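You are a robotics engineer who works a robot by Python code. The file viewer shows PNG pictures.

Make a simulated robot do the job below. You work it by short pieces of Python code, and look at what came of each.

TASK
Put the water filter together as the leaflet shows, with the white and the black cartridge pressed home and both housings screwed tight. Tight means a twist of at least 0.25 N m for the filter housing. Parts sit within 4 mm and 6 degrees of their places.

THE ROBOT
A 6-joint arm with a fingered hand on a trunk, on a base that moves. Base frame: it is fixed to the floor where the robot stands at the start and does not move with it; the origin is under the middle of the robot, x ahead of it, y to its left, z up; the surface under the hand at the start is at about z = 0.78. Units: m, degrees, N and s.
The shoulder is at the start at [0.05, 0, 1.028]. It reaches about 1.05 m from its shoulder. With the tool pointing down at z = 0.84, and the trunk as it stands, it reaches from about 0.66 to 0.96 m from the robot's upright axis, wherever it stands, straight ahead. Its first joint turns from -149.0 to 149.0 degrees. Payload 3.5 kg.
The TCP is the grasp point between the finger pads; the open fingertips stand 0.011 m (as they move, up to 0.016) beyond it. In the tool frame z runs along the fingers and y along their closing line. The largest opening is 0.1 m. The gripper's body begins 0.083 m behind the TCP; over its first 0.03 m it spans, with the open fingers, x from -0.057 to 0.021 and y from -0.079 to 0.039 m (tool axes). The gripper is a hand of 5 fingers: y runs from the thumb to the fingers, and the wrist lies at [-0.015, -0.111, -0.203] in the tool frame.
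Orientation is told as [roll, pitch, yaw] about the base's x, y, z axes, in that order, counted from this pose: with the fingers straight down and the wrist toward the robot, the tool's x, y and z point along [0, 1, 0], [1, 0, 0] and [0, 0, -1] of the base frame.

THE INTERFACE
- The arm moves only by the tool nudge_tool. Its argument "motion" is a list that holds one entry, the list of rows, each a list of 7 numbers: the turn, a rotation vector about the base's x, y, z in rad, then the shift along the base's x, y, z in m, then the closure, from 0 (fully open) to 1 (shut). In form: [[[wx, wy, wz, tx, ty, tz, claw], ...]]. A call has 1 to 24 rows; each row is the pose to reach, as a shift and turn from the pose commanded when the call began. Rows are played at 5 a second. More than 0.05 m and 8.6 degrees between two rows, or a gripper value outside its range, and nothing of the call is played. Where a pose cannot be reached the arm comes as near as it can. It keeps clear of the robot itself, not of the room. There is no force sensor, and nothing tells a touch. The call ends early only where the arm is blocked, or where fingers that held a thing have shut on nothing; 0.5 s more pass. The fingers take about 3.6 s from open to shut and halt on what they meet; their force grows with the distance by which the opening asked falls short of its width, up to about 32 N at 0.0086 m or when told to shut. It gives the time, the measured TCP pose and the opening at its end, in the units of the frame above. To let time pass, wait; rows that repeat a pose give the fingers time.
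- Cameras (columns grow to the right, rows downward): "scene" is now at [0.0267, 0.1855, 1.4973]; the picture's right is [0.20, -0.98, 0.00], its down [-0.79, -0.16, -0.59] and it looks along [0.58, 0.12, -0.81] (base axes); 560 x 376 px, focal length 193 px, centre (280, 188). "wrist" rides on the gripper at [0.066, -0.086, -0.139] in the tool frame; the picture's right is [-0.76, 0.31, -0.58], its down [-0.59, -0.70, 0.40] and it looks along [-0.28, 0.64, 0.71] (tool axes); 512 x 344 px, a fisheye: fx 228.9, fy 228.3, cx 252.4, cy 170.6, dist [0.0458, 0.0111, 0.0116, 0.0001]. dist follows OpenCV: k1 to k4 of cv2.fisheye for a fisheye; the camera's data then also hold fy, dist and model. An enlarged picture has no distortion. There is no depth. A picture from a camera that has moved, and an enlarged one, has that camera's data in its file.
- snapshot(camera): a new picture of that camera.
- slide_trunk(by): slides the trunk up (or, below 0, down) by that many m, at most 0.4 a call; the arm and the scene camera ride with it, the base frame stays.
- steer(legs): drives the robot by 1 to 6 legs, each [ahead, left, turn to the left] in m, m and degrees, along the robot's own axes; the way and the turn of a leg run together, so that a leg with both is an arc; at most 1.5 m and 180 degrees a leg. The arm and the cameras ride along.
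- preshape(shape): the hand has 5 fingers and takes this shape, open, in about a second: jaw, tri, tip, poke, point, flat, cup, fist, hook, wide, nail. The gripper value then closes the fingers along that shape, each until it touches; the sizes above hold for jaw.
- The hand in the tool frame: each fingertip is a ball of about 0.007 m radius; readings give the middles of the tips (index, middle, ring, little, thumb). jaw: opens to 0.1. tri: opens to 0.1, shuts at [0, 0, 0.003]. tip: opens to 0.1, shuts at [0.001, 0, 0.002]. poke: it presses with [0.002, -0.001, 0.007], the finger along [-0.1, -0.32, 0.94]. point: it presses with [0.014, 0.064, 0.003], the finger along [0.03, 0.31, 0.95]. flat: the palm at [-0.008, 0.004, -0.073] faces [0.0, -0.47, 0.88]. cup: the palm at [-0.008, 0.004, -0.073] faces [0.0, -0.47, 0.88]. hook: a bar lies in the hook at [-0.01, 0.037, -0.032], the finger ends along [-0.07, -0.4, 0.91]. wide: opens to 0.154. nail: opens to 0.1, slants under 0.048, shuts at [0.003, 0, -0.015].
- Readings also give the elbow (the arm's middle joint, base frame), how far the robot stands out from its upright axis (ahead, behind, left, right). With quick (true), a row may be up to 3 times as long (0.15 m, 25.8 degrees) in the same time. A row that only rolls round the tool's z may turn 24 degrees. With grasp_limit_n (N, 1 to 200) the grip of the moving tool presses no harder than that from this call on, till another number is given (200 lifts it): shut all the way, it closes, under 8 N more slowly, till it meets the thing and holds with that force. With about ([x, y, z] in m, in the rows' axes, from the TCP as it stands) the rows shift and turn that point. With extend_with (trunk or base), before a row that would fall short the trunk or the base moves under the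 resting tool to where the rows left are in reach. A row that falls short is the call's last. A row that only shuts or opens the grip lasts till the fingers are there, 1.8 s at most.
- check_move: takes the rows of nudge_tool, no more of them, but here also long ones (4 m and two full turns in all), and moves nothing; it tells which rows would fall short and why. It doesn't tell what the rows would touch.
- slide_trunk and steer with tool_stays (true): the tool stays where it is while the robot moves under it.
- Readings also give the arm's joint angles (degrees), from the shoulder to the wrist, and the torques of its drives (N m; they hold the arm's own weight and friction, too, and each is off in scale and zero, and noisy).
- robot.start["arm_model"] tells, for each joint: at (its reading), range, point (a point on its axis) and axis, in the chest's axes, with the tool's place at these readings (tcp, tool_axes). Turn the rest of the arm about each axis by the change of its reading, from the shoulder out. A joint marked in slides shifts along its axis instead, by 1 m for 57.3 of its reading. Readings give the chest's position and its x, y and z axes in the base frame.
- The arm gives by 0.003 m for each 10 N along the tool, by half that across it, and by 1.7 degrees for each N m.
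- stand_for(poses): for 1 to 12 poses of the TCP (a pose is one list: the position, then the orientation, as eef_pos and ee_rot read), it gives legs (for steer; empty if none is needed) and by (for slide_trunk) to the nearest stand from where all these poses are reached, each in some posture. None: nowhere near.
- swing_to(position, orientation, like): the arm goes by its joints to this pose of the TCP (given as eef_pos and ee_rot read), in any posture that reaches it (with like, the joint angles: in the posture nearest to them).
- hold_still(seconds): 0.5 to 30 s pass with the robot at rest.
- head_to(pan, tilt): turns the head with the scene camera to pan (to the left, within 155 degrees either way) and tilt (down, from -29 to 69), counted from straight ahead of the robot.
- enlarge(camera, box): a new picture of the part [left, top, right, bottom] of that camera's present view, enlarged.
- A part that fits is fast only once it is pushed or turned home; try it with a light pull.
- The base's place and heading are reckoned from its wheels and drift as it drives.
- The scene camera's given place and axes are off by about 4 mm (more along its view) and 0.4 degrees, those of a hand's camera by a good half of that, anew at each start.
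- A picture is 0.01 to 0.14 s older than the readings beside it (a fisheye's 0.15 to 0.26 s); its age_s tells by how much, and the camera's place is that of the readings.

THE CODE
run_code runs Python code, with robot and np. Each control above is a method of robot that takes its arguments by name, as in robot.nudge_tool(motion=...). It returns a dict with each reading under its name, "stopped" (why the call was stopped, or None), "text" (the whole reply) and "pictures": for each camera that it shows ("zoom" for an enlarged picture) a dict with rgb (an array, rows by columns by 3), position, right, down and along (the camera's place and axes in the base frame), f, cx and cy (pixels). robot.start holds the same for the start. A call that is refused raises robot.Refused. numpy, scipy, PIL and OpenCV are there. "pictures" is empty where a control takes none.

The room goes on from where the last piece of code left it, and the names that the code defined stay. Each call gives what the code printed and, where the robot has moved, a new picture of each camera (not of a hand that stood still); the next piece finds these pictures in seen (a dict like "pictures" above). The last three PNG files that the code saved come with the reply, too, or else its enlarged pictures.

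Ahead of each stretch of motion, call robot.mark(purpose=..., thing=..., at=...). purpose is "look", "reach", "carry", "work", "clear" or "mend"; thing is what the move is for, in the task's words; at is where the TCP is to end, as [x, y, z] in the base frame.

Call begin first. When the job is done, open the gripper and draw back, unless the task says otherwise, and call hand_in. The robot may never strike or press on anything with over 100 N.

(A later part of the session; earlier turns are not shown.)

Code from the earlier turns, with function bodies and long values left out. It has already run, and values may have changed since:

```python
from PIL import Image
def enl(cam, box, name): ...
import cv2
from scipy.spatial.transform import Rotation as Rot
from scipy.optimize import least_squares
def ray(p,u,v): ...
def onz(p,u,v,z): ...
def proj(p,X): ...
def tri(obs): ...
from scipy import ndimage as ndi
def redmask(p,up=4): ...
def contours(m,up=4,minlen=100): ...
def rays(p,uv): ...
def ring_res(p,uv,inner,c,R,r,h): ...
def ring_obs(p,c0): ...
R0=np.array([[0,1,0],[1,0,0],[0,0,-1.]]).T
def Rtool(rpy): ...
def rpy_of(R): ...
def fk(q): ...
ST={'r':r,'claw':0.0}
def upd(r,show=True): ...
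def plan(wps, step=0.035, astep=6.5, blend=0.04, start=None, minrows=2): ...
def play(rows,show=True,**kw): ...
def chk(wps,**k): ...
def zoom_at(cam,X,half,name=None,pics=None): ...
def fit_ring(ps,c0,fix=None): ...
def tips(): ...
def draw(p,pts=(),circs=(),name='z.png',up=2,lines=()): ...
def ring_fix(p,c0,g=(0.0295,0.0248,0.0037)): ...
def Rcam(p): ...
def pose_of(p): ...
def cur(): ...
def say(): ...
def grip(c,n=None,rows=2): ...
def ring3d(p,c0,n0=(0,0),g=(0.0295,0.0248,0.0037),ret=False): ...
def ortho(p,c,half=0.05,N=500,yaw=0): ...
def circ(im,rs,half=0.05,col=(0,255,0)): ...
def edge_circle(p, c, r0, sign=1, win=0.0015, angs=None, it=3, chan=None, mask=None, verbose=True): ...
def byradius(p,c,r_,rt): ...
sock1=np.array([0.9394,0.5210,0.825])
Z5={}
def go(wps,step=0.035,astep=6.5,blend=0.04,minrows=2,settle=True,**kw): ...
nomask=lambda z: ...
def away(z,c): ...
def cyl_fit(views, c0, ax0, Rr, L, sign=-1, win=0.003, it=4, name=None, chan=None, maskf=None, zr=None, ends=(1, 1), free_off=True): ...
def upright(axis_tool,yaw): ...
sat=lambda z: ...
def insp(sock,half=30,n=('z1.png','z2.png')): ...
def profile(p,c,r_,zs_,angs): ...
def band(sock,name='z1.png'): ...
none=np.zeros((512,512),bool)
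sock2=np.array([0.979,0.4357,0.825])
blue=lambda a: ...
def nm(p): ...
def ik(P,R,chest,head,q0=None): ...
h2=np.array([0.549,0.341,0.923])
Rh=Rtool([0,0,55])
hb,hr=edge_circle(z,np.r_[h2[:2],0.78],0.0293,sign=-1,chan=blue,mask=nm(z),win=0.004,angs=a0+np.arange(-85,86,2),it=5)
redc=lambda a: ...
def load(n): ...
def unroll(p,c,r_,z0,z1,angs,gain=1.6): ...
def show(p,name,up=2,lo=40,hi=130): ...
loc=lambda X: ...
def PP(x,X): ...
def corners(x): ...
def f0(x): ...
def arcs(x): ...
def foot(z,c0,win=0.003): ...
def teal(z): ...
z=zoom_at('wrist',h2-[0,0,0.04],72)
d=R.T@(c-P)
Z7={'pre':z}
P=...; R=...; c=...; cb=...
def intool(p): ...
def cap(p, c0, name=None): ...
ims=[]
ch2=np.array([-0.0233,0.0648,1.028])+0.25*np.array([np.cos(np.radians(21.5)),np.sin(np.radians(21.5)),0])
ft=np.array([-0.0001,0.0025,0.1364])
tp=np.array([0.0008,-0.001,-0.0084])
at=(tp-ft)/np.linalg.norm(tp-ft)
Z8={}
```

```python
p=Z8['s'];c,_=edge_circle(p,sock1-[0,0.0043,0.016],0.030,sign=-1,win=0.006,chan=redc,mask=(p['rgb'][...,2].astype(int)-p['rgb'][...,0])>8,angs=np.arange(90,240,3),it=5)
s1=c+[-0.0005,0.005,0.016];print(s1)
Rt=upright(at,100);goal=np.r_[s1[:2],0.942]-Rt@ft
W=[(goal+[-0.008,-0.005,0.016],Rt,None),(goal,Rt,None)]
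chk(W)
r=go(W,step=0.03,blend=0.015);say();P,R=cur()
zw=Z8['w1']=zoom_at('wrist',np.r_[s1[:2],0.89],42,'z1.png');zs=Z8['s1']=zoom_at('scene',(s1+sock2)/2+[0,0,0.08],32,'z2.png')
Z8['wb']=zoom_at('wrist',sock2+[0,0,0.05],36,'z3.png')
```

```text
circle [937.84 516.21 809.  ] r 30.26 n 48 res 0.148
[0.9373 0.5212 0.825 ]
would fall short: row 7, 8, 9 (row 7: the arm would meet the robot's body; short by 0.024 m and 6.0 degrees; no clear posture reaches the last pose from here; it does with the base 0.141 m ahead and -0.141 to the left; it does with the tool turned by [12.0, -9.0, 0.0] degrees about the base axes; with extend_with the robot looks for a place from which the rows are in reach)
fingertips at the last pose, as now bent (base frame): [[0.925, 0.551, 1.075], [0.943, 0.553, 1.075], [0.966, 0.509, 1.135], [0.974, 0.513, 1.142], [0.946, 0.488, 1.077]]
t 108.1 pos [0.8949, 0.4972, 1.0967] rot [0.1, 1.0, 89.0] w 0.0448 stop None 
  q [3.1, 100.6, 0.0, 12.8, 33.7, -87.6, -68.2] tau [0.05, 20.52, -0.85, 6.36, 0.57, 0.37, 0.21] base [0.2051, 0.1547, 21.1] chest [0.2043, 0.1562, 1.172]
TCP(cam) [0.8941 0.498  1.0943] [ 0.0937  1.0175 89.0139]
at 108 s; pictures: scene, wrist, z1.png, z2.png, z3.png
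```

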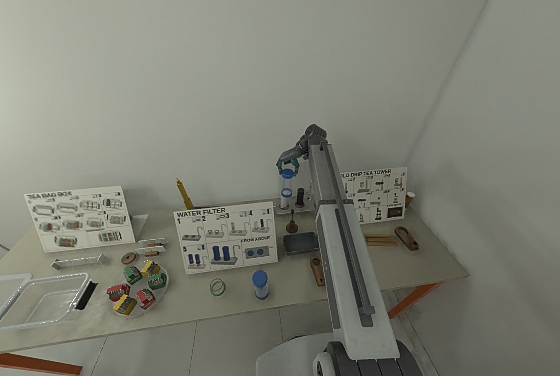

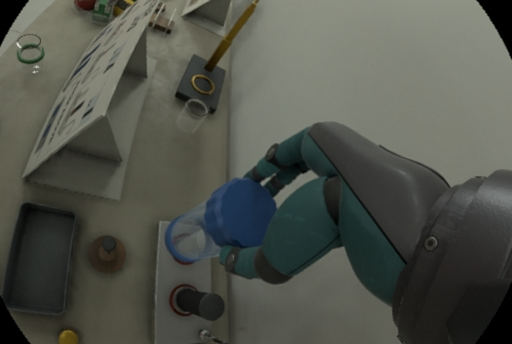

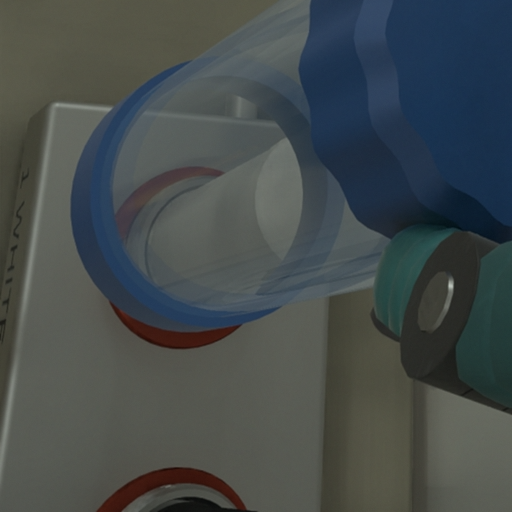

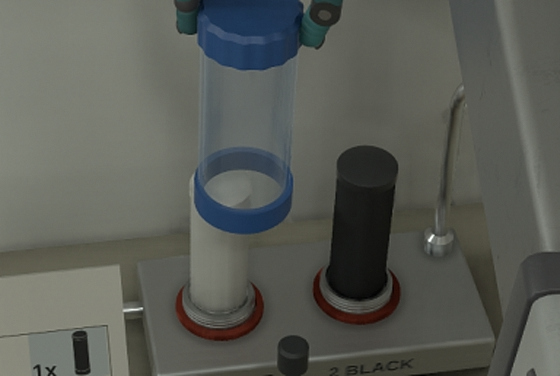

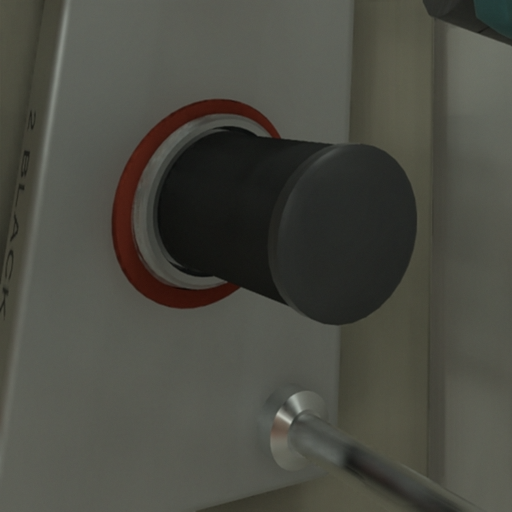

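```python
def rows_to(poses):
    P_,R_=cur();return [np.r_[Rot.from_matrix(Rr_@R_.T).as_rotvec(),np.array(p_)-P_,ST['claw']].tolist() for p_,Rr_ in poses]
def okrows(rows):
    rows=np.array(rows)
    if len(rows)>24: rows=rows[np.linspace(0,len(rows)-1,24).astype(int)]
    t=robot.check_move(motion=[rows.tolist()])['text'];ok=t.startswith('every')
    if not ok: print(t.split('\n')[0][:200])
    return ok
for zt in (1.078,0.955):
    ys=list(range(76,111,2));print(zt,ys);okrows(rows_to([(np.r_[s1[:2],zt],Rtool([0,0,y])) for y in ys]))
ys=list(range(80,-81,-8));print(ys);okrows(rows_to([(np.r_[s1[:2],0.955],Rtool([0,0,y])) for y in ys]))
p=Z8['wb'];a0=away(p,sock2)
c,r_=edge_circle(p,onz(p,218,201,0.825),0.02105,angs=a0+np.arange(-104,105,2),win=0.0015);rim2=byradius(p,c,r_,0.02107);print('rim2',rim2)
c,r_=edge_circle(p,onz(p,348,233,0.926),0.0198,sign=1,angs=a0+180+np.arange(-95,96,2),win=0.0015,mask=none);print('top2',byradius(p,c,r_,0.01978))
ps=Z8['s1'];cs_,r_=edge_circle(ps,onz(ps,367,166,0.926),0.0198,sign=1,angs=away(ps,sock2)+180+np.arange(-95,96,2),win=0.002,mask=nm(ps))
cr_,r_=edge_circle(ps,onz(ps,357,281,0.825),0.02105,sign=1,angs=away(ps,sock2)+np.arange(-100,101,2),win=0.002,mask=nm(ps))
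for s_ in (sock1,sock2): edge_circle(ps,s_-[0,0.0043,0.016],0.030,sign=-1,win=0.003,chan=redc,mask=nm(ps),angs=np.arange(100,290,3))
draw(p,[],[(c,0.0198),(rim2,0.02107),(np.r_[rim2[:2],rim2[2]+0.1015],0.0198)],'z1.png',up=1)
```

```text
1.078 [76, 78, 80, 82, 84, 86, 88, 90, 92, 94, 96, 98, 100, 102, 104, 106, 108, 110]
would fall short: row 11, 12, 13, 14, 15, 16, 17, 18 (row 11: the arm would meet the robot's body; short by 0.0 m and 4.0 degrees; no clear posture reaches the last pose from here; it does with the ba
0.955 [76, 78, 80, 82, 84, 86, 88, 90, 92, 94, 96, 98, 100, 102, 104, 106, 108, 110]
[80, 72, 64, 56, 48, 40, 32, 24, 16, 8, 0, -8, -16, -24, -32, -40, -48, -56, -64, -72, -80]
circle [976.02 438.15 825.  ] r 21.03 n 105 res 0.055
rim2 [0.9763 0.4382 0.8242]
circle [976.41 437.93 926.  ] r 19.77 n 96 res 0.051
top2 [0.9765 0.4379 0.9259]
circle [978.17 431.12 926.  ] r 19.51 n 93 res 0.176
circle [973.38 429.79 825.  ] r 20.15 n 63 res 0.304
circle [936.78 516.26 809.  ] r 29.55 n 63 res 0.17
circle [977.76 429.93 809.  ] r 29.84 n 64 res 0.266
at 108 s; pictures: scene, wrist, z1.png
```

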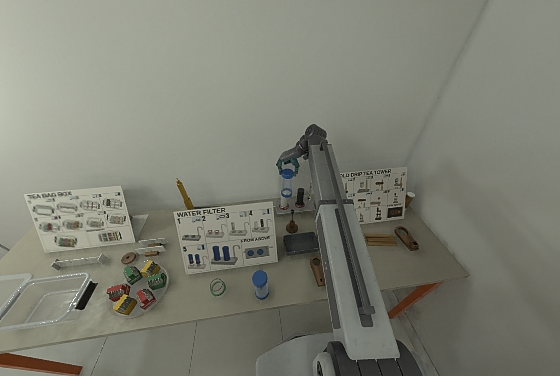

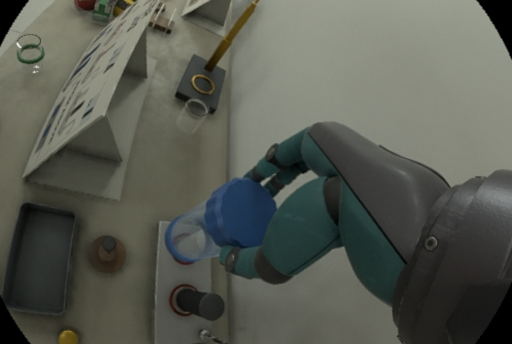

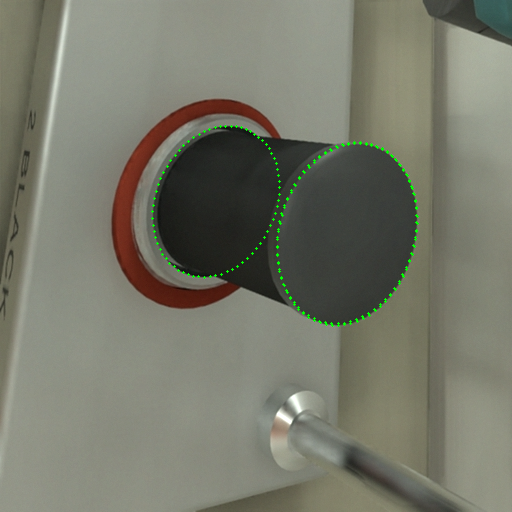

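```python
def go(wps,step=0.035,astep=6.5,blend=0.04,minrows=2,settle=True,**kw):
    rows=plan(wps,step,astep,blend,minrows=minrows)
    if settle:
        m=rows[-1]+0.06*(rows[-2]-rows[-1]);m[6]=rows[-1,6];rows=np.vstack([rows[:-1],m,rows[-1]])
    assert okrows(rows)
    return play(rows,**kw)
s1=np.array([0.9363,0.523,0.825])
Rt=upright(at,90);goal=np.r_[s1[:2],0.939]-Rt@ft
r=go([(goal+[-0.006,-0.004,0.014],Rt,None),(goal,Rt,None)],step=0.018,blend=0.008);say();P,R=cur()
zw=Z8['w2']=zoom_at('wrist',np.r_[s1[:2],0.895],45);zs=Z8['s2']=zoom_at('scene',s1+[0,0,0.09],30,'z2.png')
c,fb=foot(zw,P+R@ft);print('foot',fb,R.T@(c-P))
a0=away(zw,s1);cs,rs=edge_circle(zw,s1,0.02105,angs=a0+np.arange(-100,101,2),win=0.002);sb=byradius(zw,cs,rs,0.02107);print('rim',sb,'foot-rim',c-sb)
draw(zw,[],[(c,0.029),(cs,rs),(sb+[0,0,0.101],0.0198)],'z1.png')
```

```text
t 109.9 pos [0.9357, 0.522, 1.0788] rot [0.4, 1.3, 90.3] w 0.0448 stop None 
  q [2.3, 98.5, 0.0, 15.5, 33.8, -86.6, -69.5] tau [0.27, 21.15, -1.17, 5.49, 0.64, 0.23, 0.11] base [0.2051, 0.1547, 21.1] chest [0.2049, 0.1544, 1.1708]
TCP(cam) [0.9363 0.522  1.078 ] [ 0.5863  1.2412 90.2863]
circle [932.71 521.59 941.58] r 29.2 n 84 res 0.056
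foot [0.9323 0.521  0.9435] [0.0022 0.0026 0.1364]
circle [936.4  523.13 825.  ] r 21.05 n 97 res 0.047
rim [0.9365 0.5232 0.8246] foot-rim [-0.0037 -0.0016  0.1169]
at 110 s; pictures: scene, wrist, z2.png, z1.png
```

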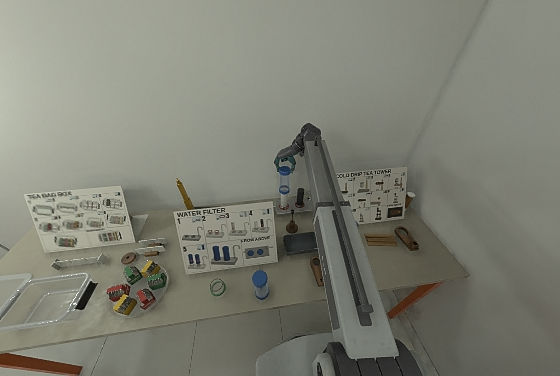

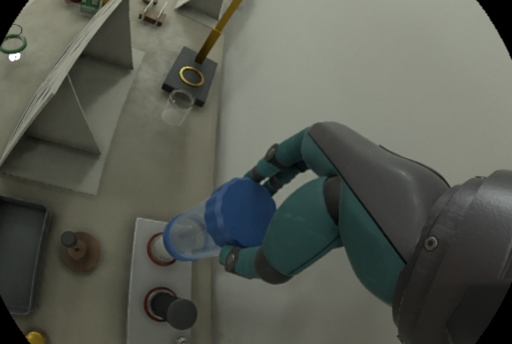

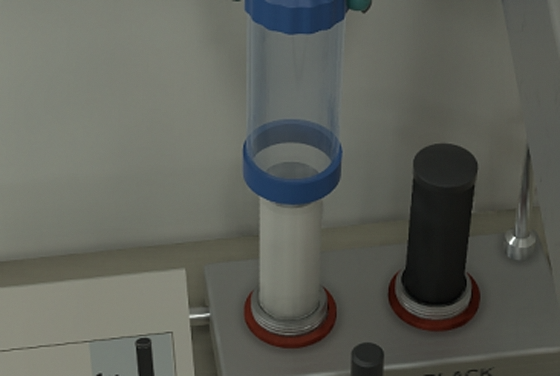

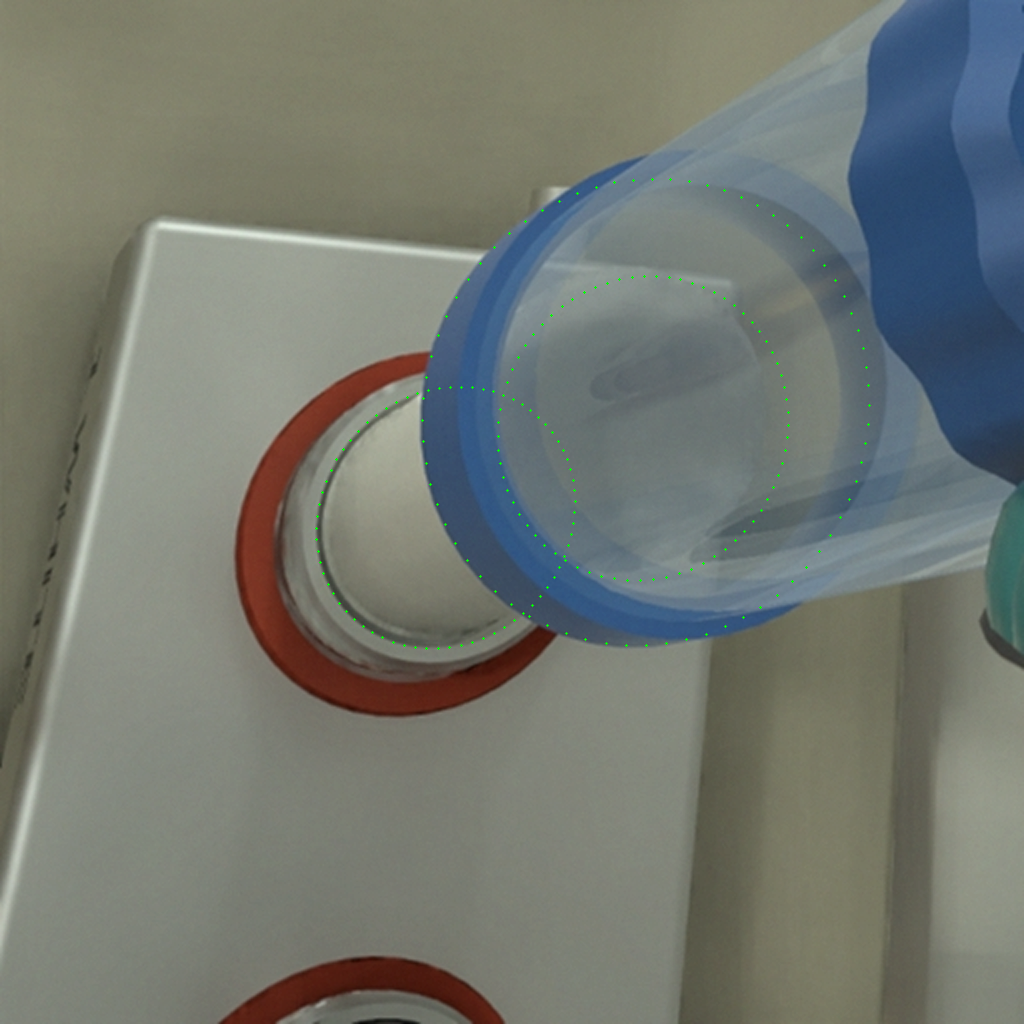

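```python
ft=R.T@(c-P)
zc=zoom_at('wrist',P-[0,0,0.03],72);im1=circ(ortho(intool(zc),[0,0,0.0084],0.04),[0.026],0.04)
at=(tp-ft)/np.linalg.norm(tp-ft);s1=sb.copy()
Ra=upright(at,90);Rt=upright(at,102)
r=go([(np.r_[s1[:2],0.936]-Ra@ft,Ra,None),(np.r_[s1[:2],0.915]-Ra@ft,Ra,None),(np.r_[s1[:2],0.835]-Rt@ft,Rt,None)],step=0.011,blend=0.002);say();P,R=cur()
def look(s_,names=('z1.png','z2.png'),half=40):
    P,R=cur()
    zw=zoom_at('wrist',s_,half);zs=zoom_at('scene',s_+[0,0,0.06],32,names[1])
    return zw,zs
zw,zs=look(s1)
c,fb=foot(zw,P+R@ft);print('foot',fb,R.T@(c-P))
def ringc(z,s_):
    c,r_=edge_circle(z,s_-[0,0,0.016],0.030,sign=-1,win=0.003,chan=redc,mask=(z['rgb'][...,2].astype(int)-z['rgb'][...,0])>15,angs=away(z,s_)+np.arange(-80,81,2));return c,r_
cr,rr=ringc(zw,s1);print('ref');cr0,rr0=ringc(Z8['w2'],s1);ring_off1=cr0-cs;print(ring_off1,rr0)
sb=byradius(zw,cr,rr,rr0)-ring_off1;print('foot-rim',c-sb,c-(cr-ring_off1))
draw(zw,[],[(c,0.029),(cr,rr)],'z1.png',up=1);Image.fromarray(im1).save('z3.png')
```

```text
t 112.5 pos [0.9375, 0.525, 0.9717] rot [-0.9, 1.7, 101.5] w 0.0443 stop None 
  q [2.1, 90.5, 0.0, 16.1, 35.0, -85.3, -83.9] tau [-0.41, 22.34, -1.63, 1.32, 0.68, -0.03, 0.11] base [0.2051, 0.1547, 21.1] chest [0.205, 0.1544, 1.1708]
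TCP(cam) [0.9389 0.5255 0.9711] [ -0.8616   1.6325 101.5227]
circle [937.16 523.52 834.65] r 29.02 n 80 res 0.099
foot [0.9371 0.5235 0.8348] [0.0041 0.0023 0.1364]
circle [937.33 523.49 808.64] r 29.73 n 81 res 0.037
ref
circle [936.43 522.56 808.64] r 29.94 n 81 res 0.066
[ 0.     -0.0006 -0.0164] 0.029943354363284783
foot-rim [-0.0005 -0.0012  0.0118] [-0.0001 -0.0005  0.0097]
at 113 s; pictures: scene, wrist, z2.png, z1.png, z3.png
```

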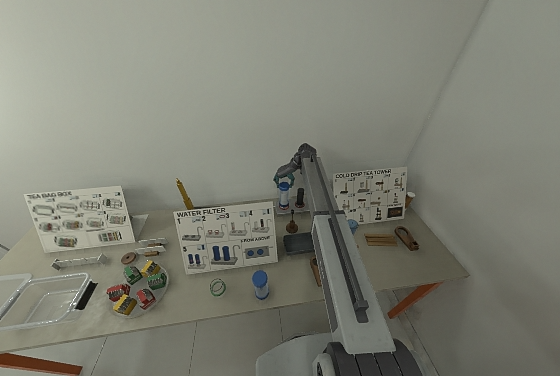

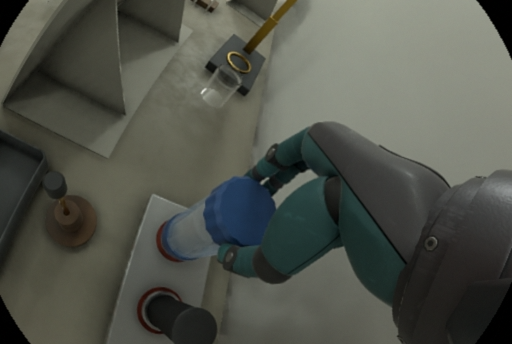

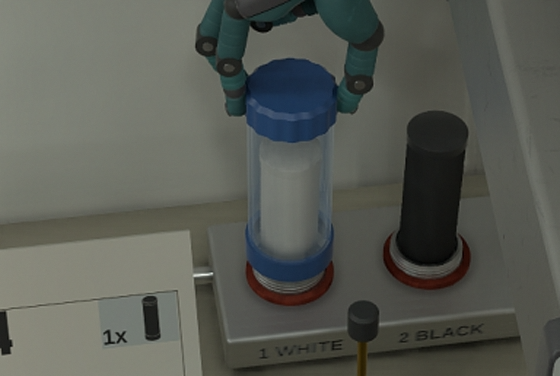

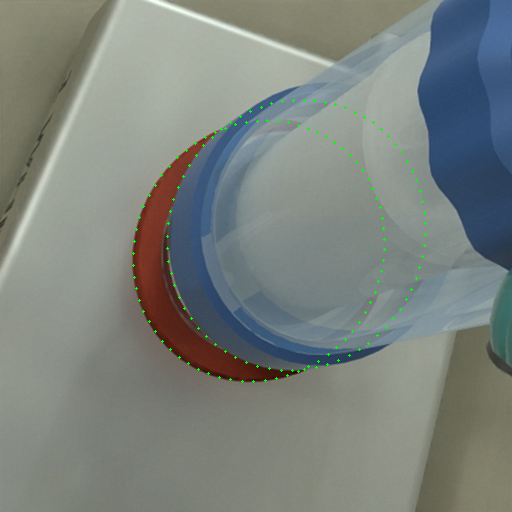

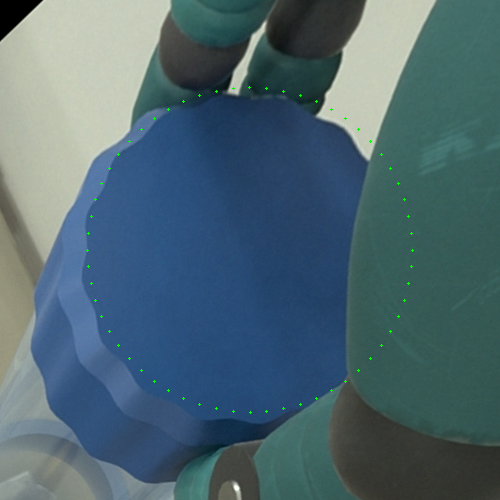

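```python
ft=R.T@(c-P);tp=np.array([0.0012,-0.001,-0.0084]);at=(tp-ft)/np.linalg.norm(tp-ft);print('lean',np.degrees(R@at))
Rt=upright(at,102);tgt=c+[0.0003,0.0008,-0.016]
r=go([(tgt-Rt@ft,Rt,None)],step=0.005);say();P,R=cur()
def state(s_,ro,rr0,zf,names=('z1.png','z2.png')):
    P,R=cur();zw,zs=look(s_,names)
    cr,rr=ringc(zw,s_);sb=cr-ro
    zz=np.arange(0.806,0.845,0.00025)
    pr=profile(dict(zw,rgb=np.dstack([blue(zw['rgb'].astype(float))]*3)),sb,0.029,zz,away(zw,sb)+np.arange(-50,50,1))
    print('foot z by wrist',round(zz[np.gradient(pr).argmax()]-sb[2]+0.825,4))
    c_,r_=ringc(zs,s_-[0,0.005,0]);pr=profile(dict(zs,rgb=np.dstack([blue(zs['rgb'].astype(float))]*3)),c_-ro,0.029,zz,away(zs,sb)+np.arange(-50,50,1))
    print('foot z by scene',round(zz[np.argmax(pr>0.5*pr.max())]-(c_-ro)[2]+0.825,4))
    Image.fromarray(np.clip(zw['rgb']*1.5,0,255).astype(np.uint8)).save(names[0]);return zw,zs,sb
zw,zs,sb=state(s1,ring_off1,rr0,0.82);c,fb=foot(zw,P+R@ft);print('foot',fb,R.T@(c-P),c-sb)
```

```text
lean [ 0.2233  0.3925 57.294 ]
t 114.0 pos [0.9372, 0.5247, 0.9625] rot [-1.1, 1.3, 102.1] w 0.0443 stop None 
  q [2.2, 89.6, 0.0, 16.1, 35.5, -84.8, -85.2] tau [-1.51, 12.56, -1.47, -0.49, -0.37, -0.34, 0.05] base [0.2051, 0.1547, 21.1] chest [0.2033, 0.1545, 1.1719]
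TCP(cam) [0.9369 0.5265 0.9612] [ -1.032    1.2305 102.2767]
circle [936.85 526.25 808.64] r 30.09 n 78 res 0.053
foot z by wrist 0.8197
circle [937.6  516.3  808.64] r 29.86 n 81 res 0.159
foot z by scene 0.8222
circle [936.43 525.85 824.73] r 29.32 n 86 res 0.049
foot [0.9359 0.5248 0.8277] [0.0031 0.0024 0.1364] [-0.0004 -0.001  -0.0003]
at 114 s; pictures: scene, wrist, z2.png, z1.png
```

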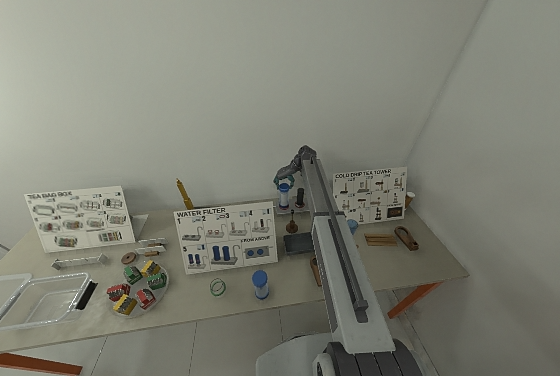

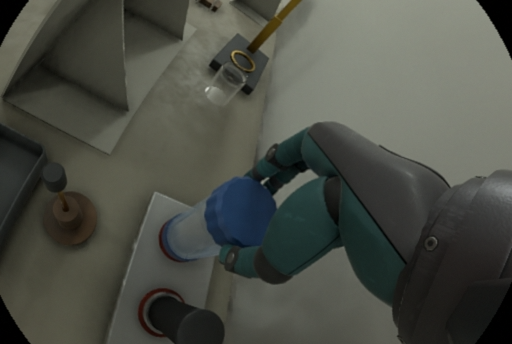

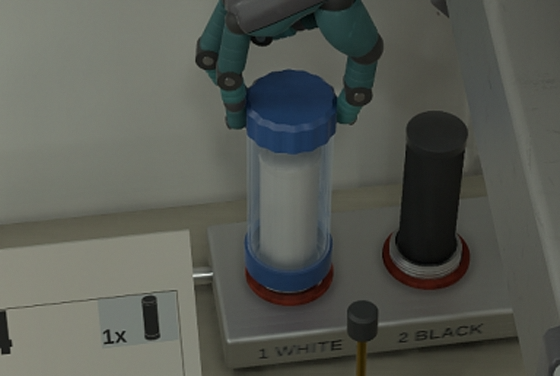

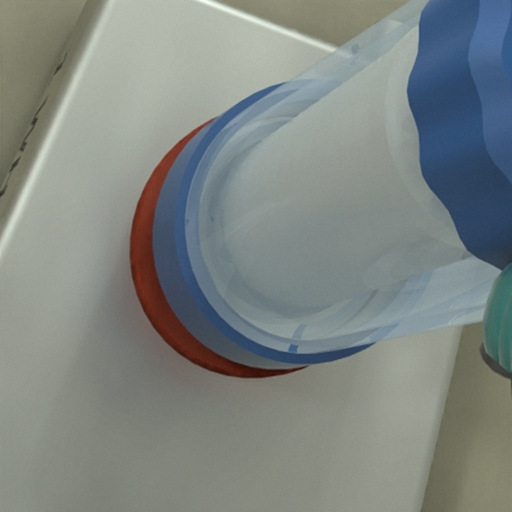

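```python
def turn_rows(deg,dz=0,pivot=None,claw=None,astep=8.0,shift=(0,0),settle=True):
    P,R=cur();pv=R@(tp if pivot is None else pivot)
    n=max(2,int(np.ceil(abs(deg)/astep+1.0)));v=np.minimum(1,np.minimum((np.arange(n)+1)/2,(n-np.arange(n))/2));t=np.cumsum(v)/v.sum()
    if settle: t=np.r_[t[:-1],1-0.06*(1-t[-2]),1]
    rows=[]
    for k in t:
        w=np.array([0,0,np.radians(deg)*k]);d=pv-Rot.from_rotvec(w).apply(pv)+k*np.array([shift[0],shift[1],dz])
        rows.append(np.r_[w,d,ST['claw'] if claw is None else claw])
    return np.array(rows)
def turn(deg,kw={},**k):
    rows=turn_rows(deg,**k);assert okrows(rows);r=play(rows,**kw);say();return r
robot.mark(purpose='work',thing='first filter housing',at=[0.937,0.524,0.95])
r=turn(-72)
P,R=cur();zw,zs,sb=state(s1,ring_off1,rr0,0.82);c,fb=foot(zw,P+R@ft);print('foot',fb,R.T@(c-P),c-sb)
```

```text
t 116.4 pos [0.9373, 0.5213, 0.9624] rot [-0.7, 1.2, 30.4] w 0.0439 stop None 
  q [-4.0, 89.5, 0.0, 10.6, 3.1, -53.9, -6.3] tau [-1.42, 11.32, -1.48, 6.93, 0.0, 0.71, 0.11] base [0.2051, 0.1547, 21.1] chest [0.2028, 0.1543, 1.1724]
TCP(cam) [0.9373 0.5218 0.9604] [-0.5479  1.1536 30.3778]
circle [937.48 520.95 808.64] r 30.04 n 73 res 0.037
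foot z by wrist 0.8192
circle [937.34 516.21 808.64] r 29.72 n 81 res 0.144
foot z by scene 0.822
circle [936.48 521.98 823.98] r 29.3 n 85 res 0.047
foot [0.9354 0.5221 0.8268] [0.0019 0.0021 0.1364] [-0.001   0.0005 -0.001 ]
at 116 s; pictures: scene, wrist, z2.png, z1.png
```

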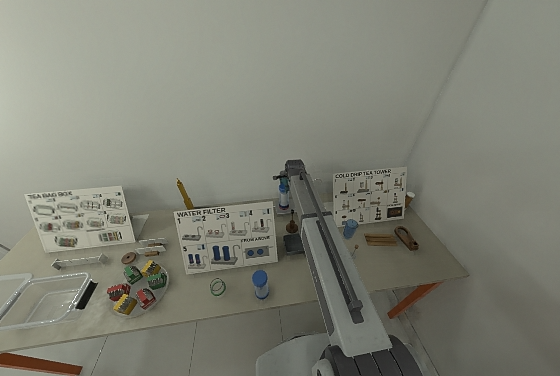

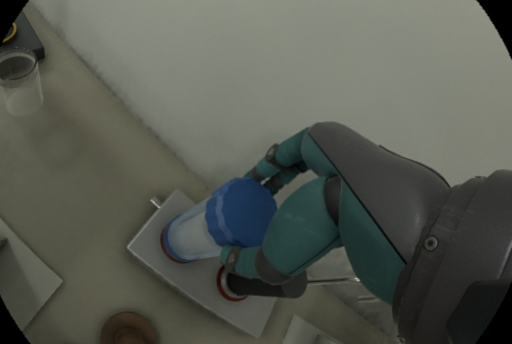

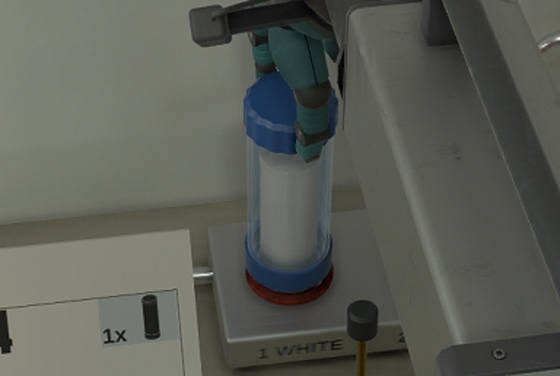

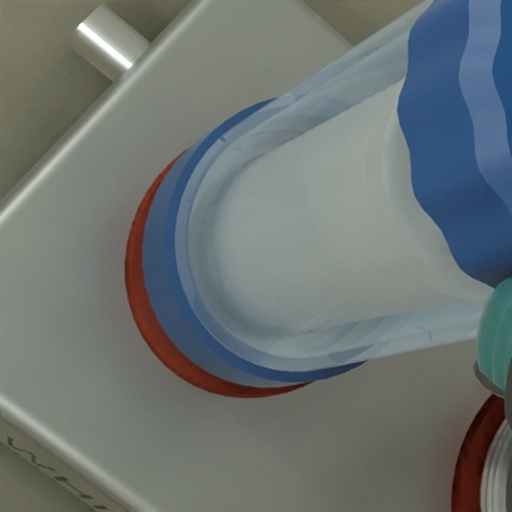

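```python
r=turn(-83)
P,R=cur();zw,zs,sb=state(s1,ring_off1,rr0,0.82);c,fb=foot(zw,P+R@ft);print('foot',fb,R.T@(c-P),c-sb)
```

```text
t 119.1 pos [0.9324, 0.5209, 0.9619] rot [-0.8, 1.3, -52.5] w 0.0439 stop None 
  q [-13.7, 89.5, 0.0, 15.0, -35.8, -88.8, 87.8] tau [-1.21, 15.65, -1.24, 5.13, -0.22, 0.93, 0.24] base [0.2051, 0.1547, 21.1] chest [0.2031, 0.1547, 1.1724]
TCP(cam) [0.9333 0.5223 0.9608] [ -0.7992   1.1021 -52.6085]
circle [932.8  519.73 808.64] r 30.15 n 73 res 0.04
foot z by wrist 0.8157
circle [936.29 516.34 808.64] r 29.99 n 44 res 0.298
foot z by scene 0.806
circle [933.12 522.45 824.34] r 29.25 n 83 res 0.049
foot [0.9332 0.5234 0.8267] [0.0019 0.0024 0.1364] [ 0.0003  0.0022 -0.0007]
at 119 s; pictures: scene, wrist, z2.png, z1.png
```

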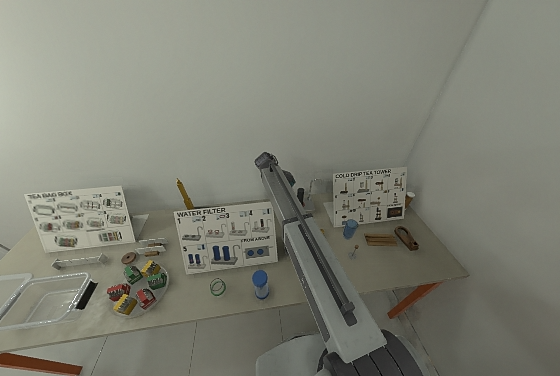

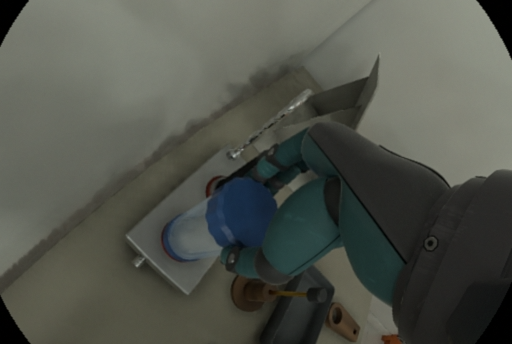

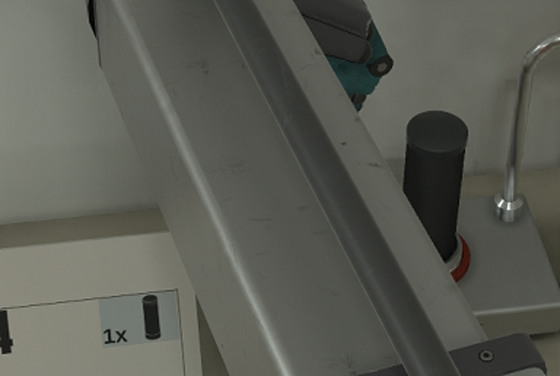

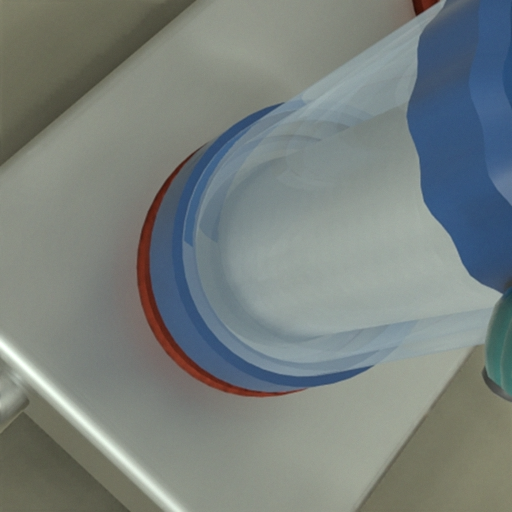

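```python
r=play([[0,0,0,0,0,0.003,ST['claw']],[0,0,0,0,0,0.003,0.25]])
r=turn(155)
P,R=cur();zw,zs,sb=state(s1,ring_off1,rr0,0.82)
def capview(name='z3.png',zt=0.0084):
    P,R=cur();zc=zoom_at('wrist',P-[0,0,0.03],72);q=intool(zc)
    Image.fromarray(circ(ortho(q,[0,0,zt],0.04),[0.026],0.04)).save(name);return q
q=capview()
```

```text
t 121.0 pos [0.9346, 0.5233, 0.9591] rot [-0.7, 1.2, -52.6] w 0.0721 stop None 
  q [-13.7, 89.4, 0.0, 15.1, -35.8, -88.8, 88.0] tau [-0.37, 20.61, -1.12, 0.48, -1.01, 0.17, 0.17] base [0.2051, 0.1547, 21.1] chest [0.2056, 0.1549, 1.1729]
t 125.6 pos [0.9366, 0.5241, 0.9586] rot [-1.2, 1.3, 102.5] w 0.0718 stop None 
  q [2.2, 89.4, 0.0, 16.1, 35.5, -84.8, -85.6] tau [0.96, 21.67, -0.98, 0.22, 0.59, 0.23, -0.01] base [0.2051, 0.1547, 21.1] chest [0.2058, 0.1545, 1.1729]
TCP(cam) [0.9358 0.5249 0.9588] [ -0.9878   1.2392 102.4104]
circle [935.55 525.01 808.64] r 30.13 n 79 res 0.045
foot z by wrist 0.8182
circle [937.19 516.38 808.64] r 29.75 n 81 res 0.147
foot z by scene 0.8212
at 126 s; pictures: scene, wrist, z2.png, z1.png, z3.png
```

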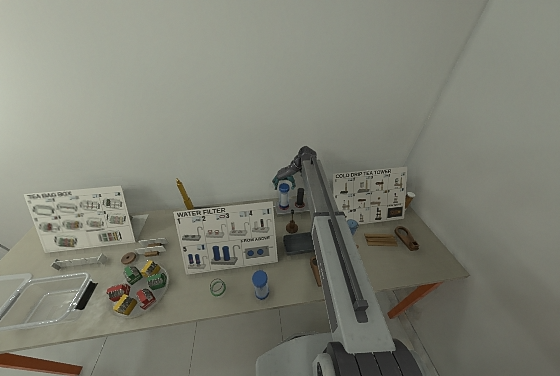

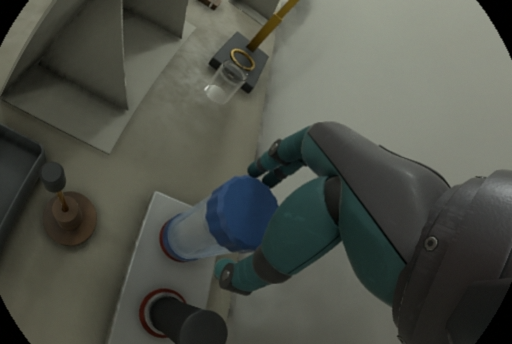

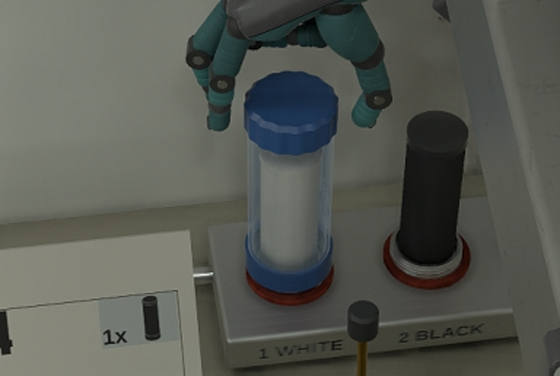

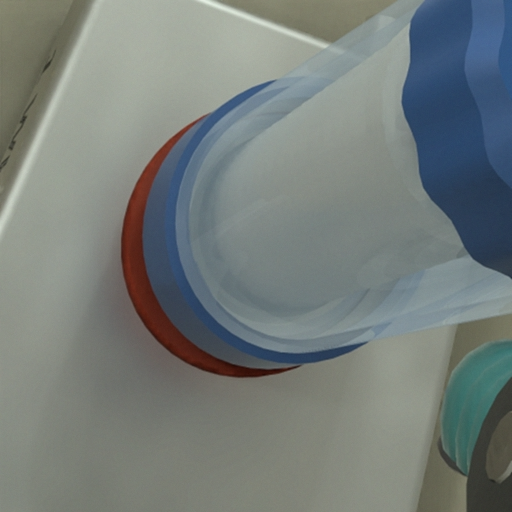

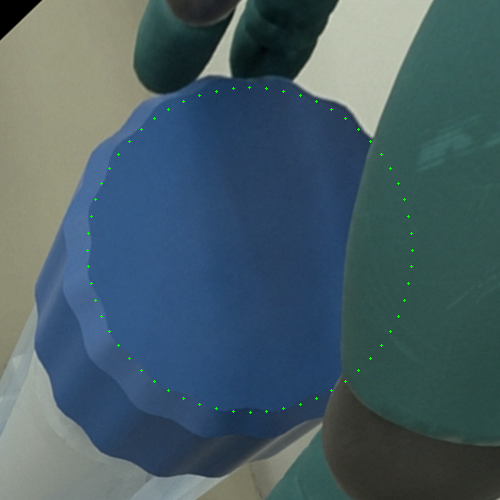

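```python
def capz(zs,s_,ro):
    c_,r_=edge_circle(zs,s_-[0,0.005,0.016],0.030,sign=-1,win=0.003,chan=redc,mask=(zs['rgb'][...,2].astype(int)-zs['rgb'][...,0])>15,angs=away(zs,s_)+np.arange(-80,81,2),verbose=False)
    c_=c_-ro;B=dict(zs,rgb=np.dstack([zs['rgb'][...,2].astype(float)-zs['rgb'][...,1]]*3));a0=away(zs,c_);out=[]
    for r_,z0,z1,a,sg in ((0.029,0.806,0.83,0,1),(0.0284,0.925,0.958,0,1),(0.026,0.945,0.985,180,-1)):
        zz=np.arange(z0,z1,0.0001);g=sg*np.gradient(ndi.gaussian_filter1d(profile(B,c_,r_,zz,a0+a+np.arange(-45,45,1)),4));out.append(round(zz[g.argmax()]-c_[2]+0.825,4))
    print('scene: foot, cap bottom, cap top',out);return out
capz(zs,s1,ring_off1)
r=grip(0.6,10,rows=1)
r=turn(-155,dz=-0.002)
P,R=cur();zw=zoom_at('wrist',s1,40,'z1.png');q=capview()
```

```text
scene: foot, cap bottom, cap top [np.float64(0.8201), np.float64(0.9454), np.float64(0.9669)]
t 127.1 pos [0.9371, 0.5248, 0.9583] rot [-1.0, 1.4, 102.4] w 0.0506 stop None 
  q [2.2, 89.4, 0.0, 16.1, 35.5, -84.8, -85.5] tau [1.67, 21.62, -1.55, 0.25, 0.04, -0.05, 0.14] base [0.2051, 0.1547, 21.1] chest [0.2058, 0.1548, 1.1729]
[[0.0086, 0.0323, 0.0039], [-0.0098, 0.0297, 0.0038], [-0.0231, -0.0181, -0.0466], [-0.0309, -0.0165, -0.056], [0.0004, -0.0346, 0.0031]]
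t 131.8 pos [0.9343, 0.521, 0.9584] rot [-0.9, 1.4, -52.6] w 0.049 stop None 
  q [-13.6, 89.3, 0.0, 15.0, -35.7, -88.7, 87.8] tau [-0.86, 21.74, -1.29, 6.99, -0.93, 1.04, 0.31] base [0.2051, 0.1547, 21.1] chest [0.2052, 0.1545, 1.1729]
TCP(cam) [0.9342 0.5212 0.9575] [ -0.8333   1.2282 -52.6071]
at 132 s; pictures: scene, wrist, z1.png, z3.png
```

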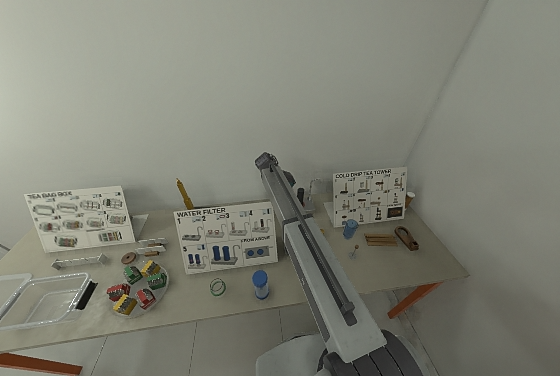

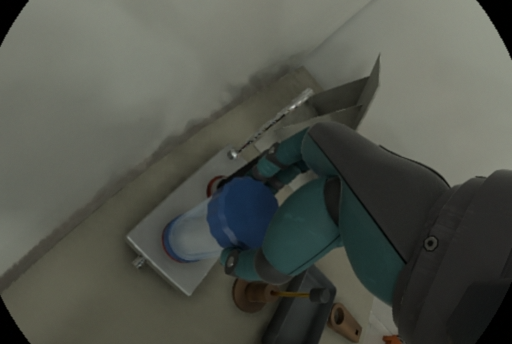

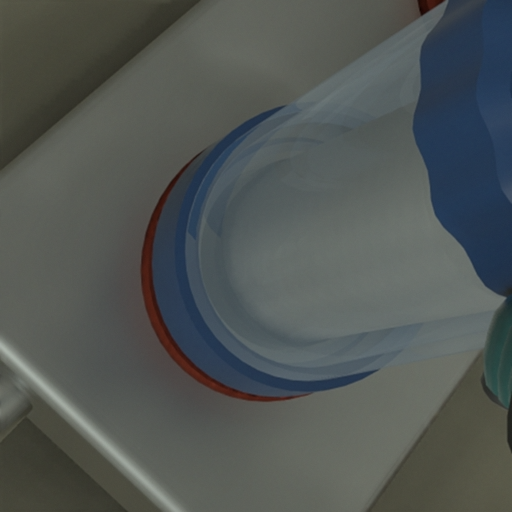

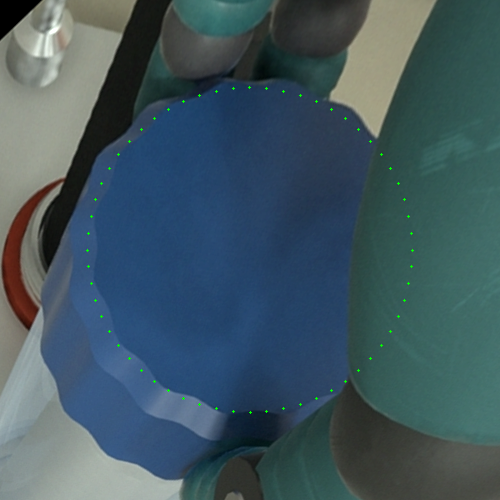

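```python
def back(deg=155,dz=0,**k):
    r=play([[0,0,0,0,0,0,0.27]],show=False);return turn(deg,dz=dz,**k)
r=back()
zw,zs=look(s1);capz(zs,s1,ring_off1);q=capview()
```

```text
t 138.3 pos [0.9363, 0.5255, 0.9572] rot [-0.9, 1.1, 102.3] w 0.0744 stop None 
  q [2.1, 89.2, 0.0, 16.1, 35.7, -84.6, -85.4] tau [-0.46, 21.63, -1.22, 1.18, 0.52, 0.17, 0.18] base [0.2051, 0.1547, 21.1] chest [0.2058, 0.1545, 1.1729]
TCP(cam) [0.9353 0.5255 0.9556] [ -0.96     1.1823 102.2115]
scene: foot, cap bottom, cap top [np.float64(0.8188), np.float64(0.944), np.float64(0.9655)]
at 138 s; pictures: scene, wrist, z2.png, z3.png
```

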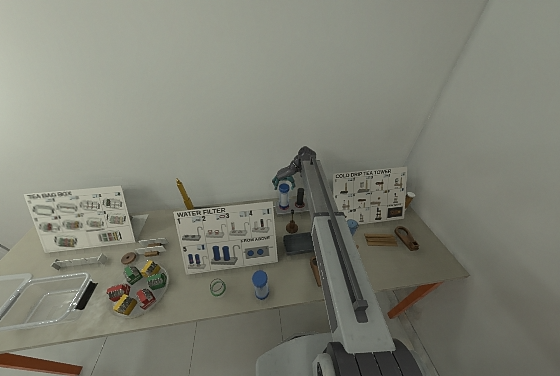

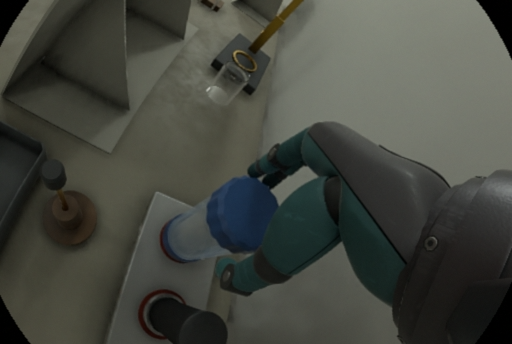

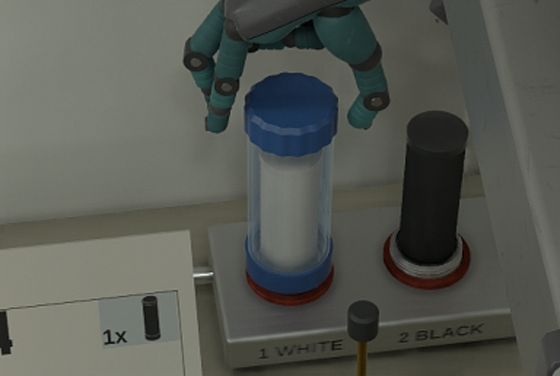

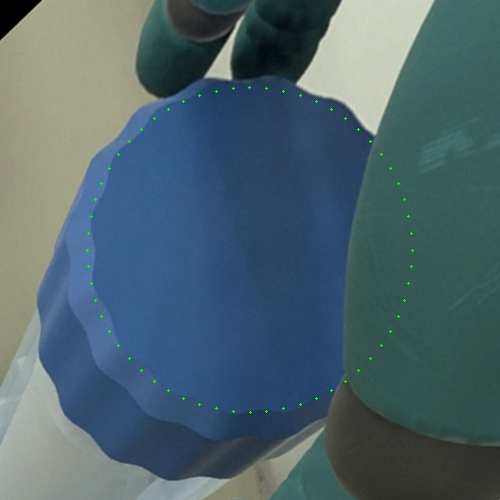

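```python
def capfit(q):
    # centre, height and knurl phase of the cap from its outline against the background
    g=cv2.GaussianBlur(q['rgb'].astype(np.float32)[...,0],(0,0),0.8);c=np.array([0,0,0.0095]);r0=0.026
    t=np.radians(np.arange(40,190,1.0));E=np.c_[np.cos(t),np.sin(t),0*t]
    for win in (0.0025,0.0015,0.0013):
        rr=r0+np.linspace(-win,win,61);X=c+E[:,None]*rr[None,:,None];uv=proj(q,X.reshape(-1,3))-.5
        Gd=np.gradient(ndi.map_coordinates(g,[uv[:,1],uv[:,0]],order=1).reshape(len(t),-1),axis=1);y=rr[Gd.argmax(1)]
        A=np.c_[np.ones(len(t)),np.cos(t),np.sin(t),np.cos(16*t),np.sin(16*t)]
        k=least_squares(lambda k:A@k-y,[r0,0,0,0,0],loss='soft_l1',f_scale=0.0002,x_scale=0.001).x;c[:2]+=k[1:3];r0=k[0]
    ph=np.degrees(np.arctan2(k[4],k[3]))/16
    print('cap in tool (x,y) mm',np.round(c[[1,0]]*1000,1),'r',round(r0*1000,2),'phase',round(ph,1),'amp',round(1000*np.hypot(k[3],k[4]),2));return ph
def stroke(deg=155,n=10):
    r=play([[0,0,0,0,0,0,0.6]],show=False,grasp_limit_n=n);p0=capfit(capview())
    r=turn(-deg,dz=-0.003*deg/360);p1=capfit(capview());print('slip mod 22.5:',round((p1-p0+11.25)%22.5-11.25,1));return r
last=0.9655
for k in range(2):
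    stroke();back()
    zw,zs=look(s1);o=capz(zs,s1,ring_off1)
    edge_circle(zs,[0.9782,0.4311,0.926],0.0198,sign=1,angs=away(zs,sock2)+180+np.arange(-95,96,2),win=0.002,mask=nm(zs))
    if last-o[2]<0.0009: break
    last=o[2]
```

```text
cap in tool (x,y) mm [-3.3  1. ] r 29.72 phase -8.4 amp 0.25
t 144.5 pos [0.9342, 0.5201, 0.9561] rot [-0.7, 1.2, -52.7] w 0.0485 stop None 
  q [-13.6, 89.2, 0.0, 15.0, -35.7, -88.5, 88.1] tau [-2.53, 22.35, -1.52, 6.25, -0.66, 1.09, 0.31] base [0.2051, 0.1547, 21.1] chest [0.2041, 0.1557, 1.1726]
TCP(cam) [0.9336 0.52   0.9556] [ -0.6278   1.2204 -52.7518]
cap in tool (x,y) mm [-1.2 -1.2] r 26.64 phase -8.2 amp 0.49
slip mod 22.5: 0.2
t 151.1 pos [0.9374, 0.5238, 0.9551] rot [-0.8, 1.2, 102.2] w 0.0751 stop None 
  q [2.3, 89.1, 0.0, 16.1, 35.6, -84.7, -85.5] tau [0.39, 20.95, -1.71, 0.69, 0.63, 0.02, 0.0] base [0.2051, 0.1547, 21.1] chest [0.205, 0.1549, 1.1724]
TCP(cam) [0.9367 0.5255 0.9536] [ -0.6994   1.2503 102.2373]
scene: foot, cap bottom, cap top [np.float64(0.8177), np.float64(0.9429), np.float64(0.9644)]
circle [977.88 431.07 926.  ] r 19.66 n 92 res 0.152
cap in tool (x,y) mm [-1.6  0.8] r 27.22 phase -5.6 amp 0.49
t 157.4 pos [0.9354, 0.5197, 0.9544] rot [-0.4, 1.2, -52.7] w 0.0494 stop None 
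  q [-13.6, 89.0, 0.0, 15.0, -35.7, -88.2, 88.3] tau [-2.27, 22.46, -1.41, 5.63, -1.06, 1.09, 0.39] base [0.2051, 0.1547, 21.1] chest [0.2044, 0.1549, 1.1724]
TCP(cam) [0.9342 0.5209 0.9535] [ -0.353    1.1235 -52.744 ]
cap in tool (x,y) mm [-1.4 -0.2] r 26.5 phase -5.0 amp 0.47
slip mod 22.5: 0.6
t 163.7 pos [0.937, 0.5246, 0.9548] rot [-0.9, 1.4, 102.3] w 0.0715 stop None 
  q [2.2, 89.1, 0.0, 16.2, 35.5, -84.5, -85.4] tau [0.24, 20.75, -1.4, -0.71, 0.45, 0.01, 0.08] base [0.2051, 0.1547, 21.1] chest [0.2051, 0.155, 1.1724]
TCP(cam) [0.9373 0.525  0.9525] [ -0.8239   1.4389 102.2344]
scene: foot, cap bottom, cap top [np.float64(0.8164), np.float64(0.9416), np.float64(0.9631)]
circle [977.96 431.06 926.  ] r 19.7 n 94 res 0.147
at 164 s; pictures: scene, wrist, z3.png, z2.png
```

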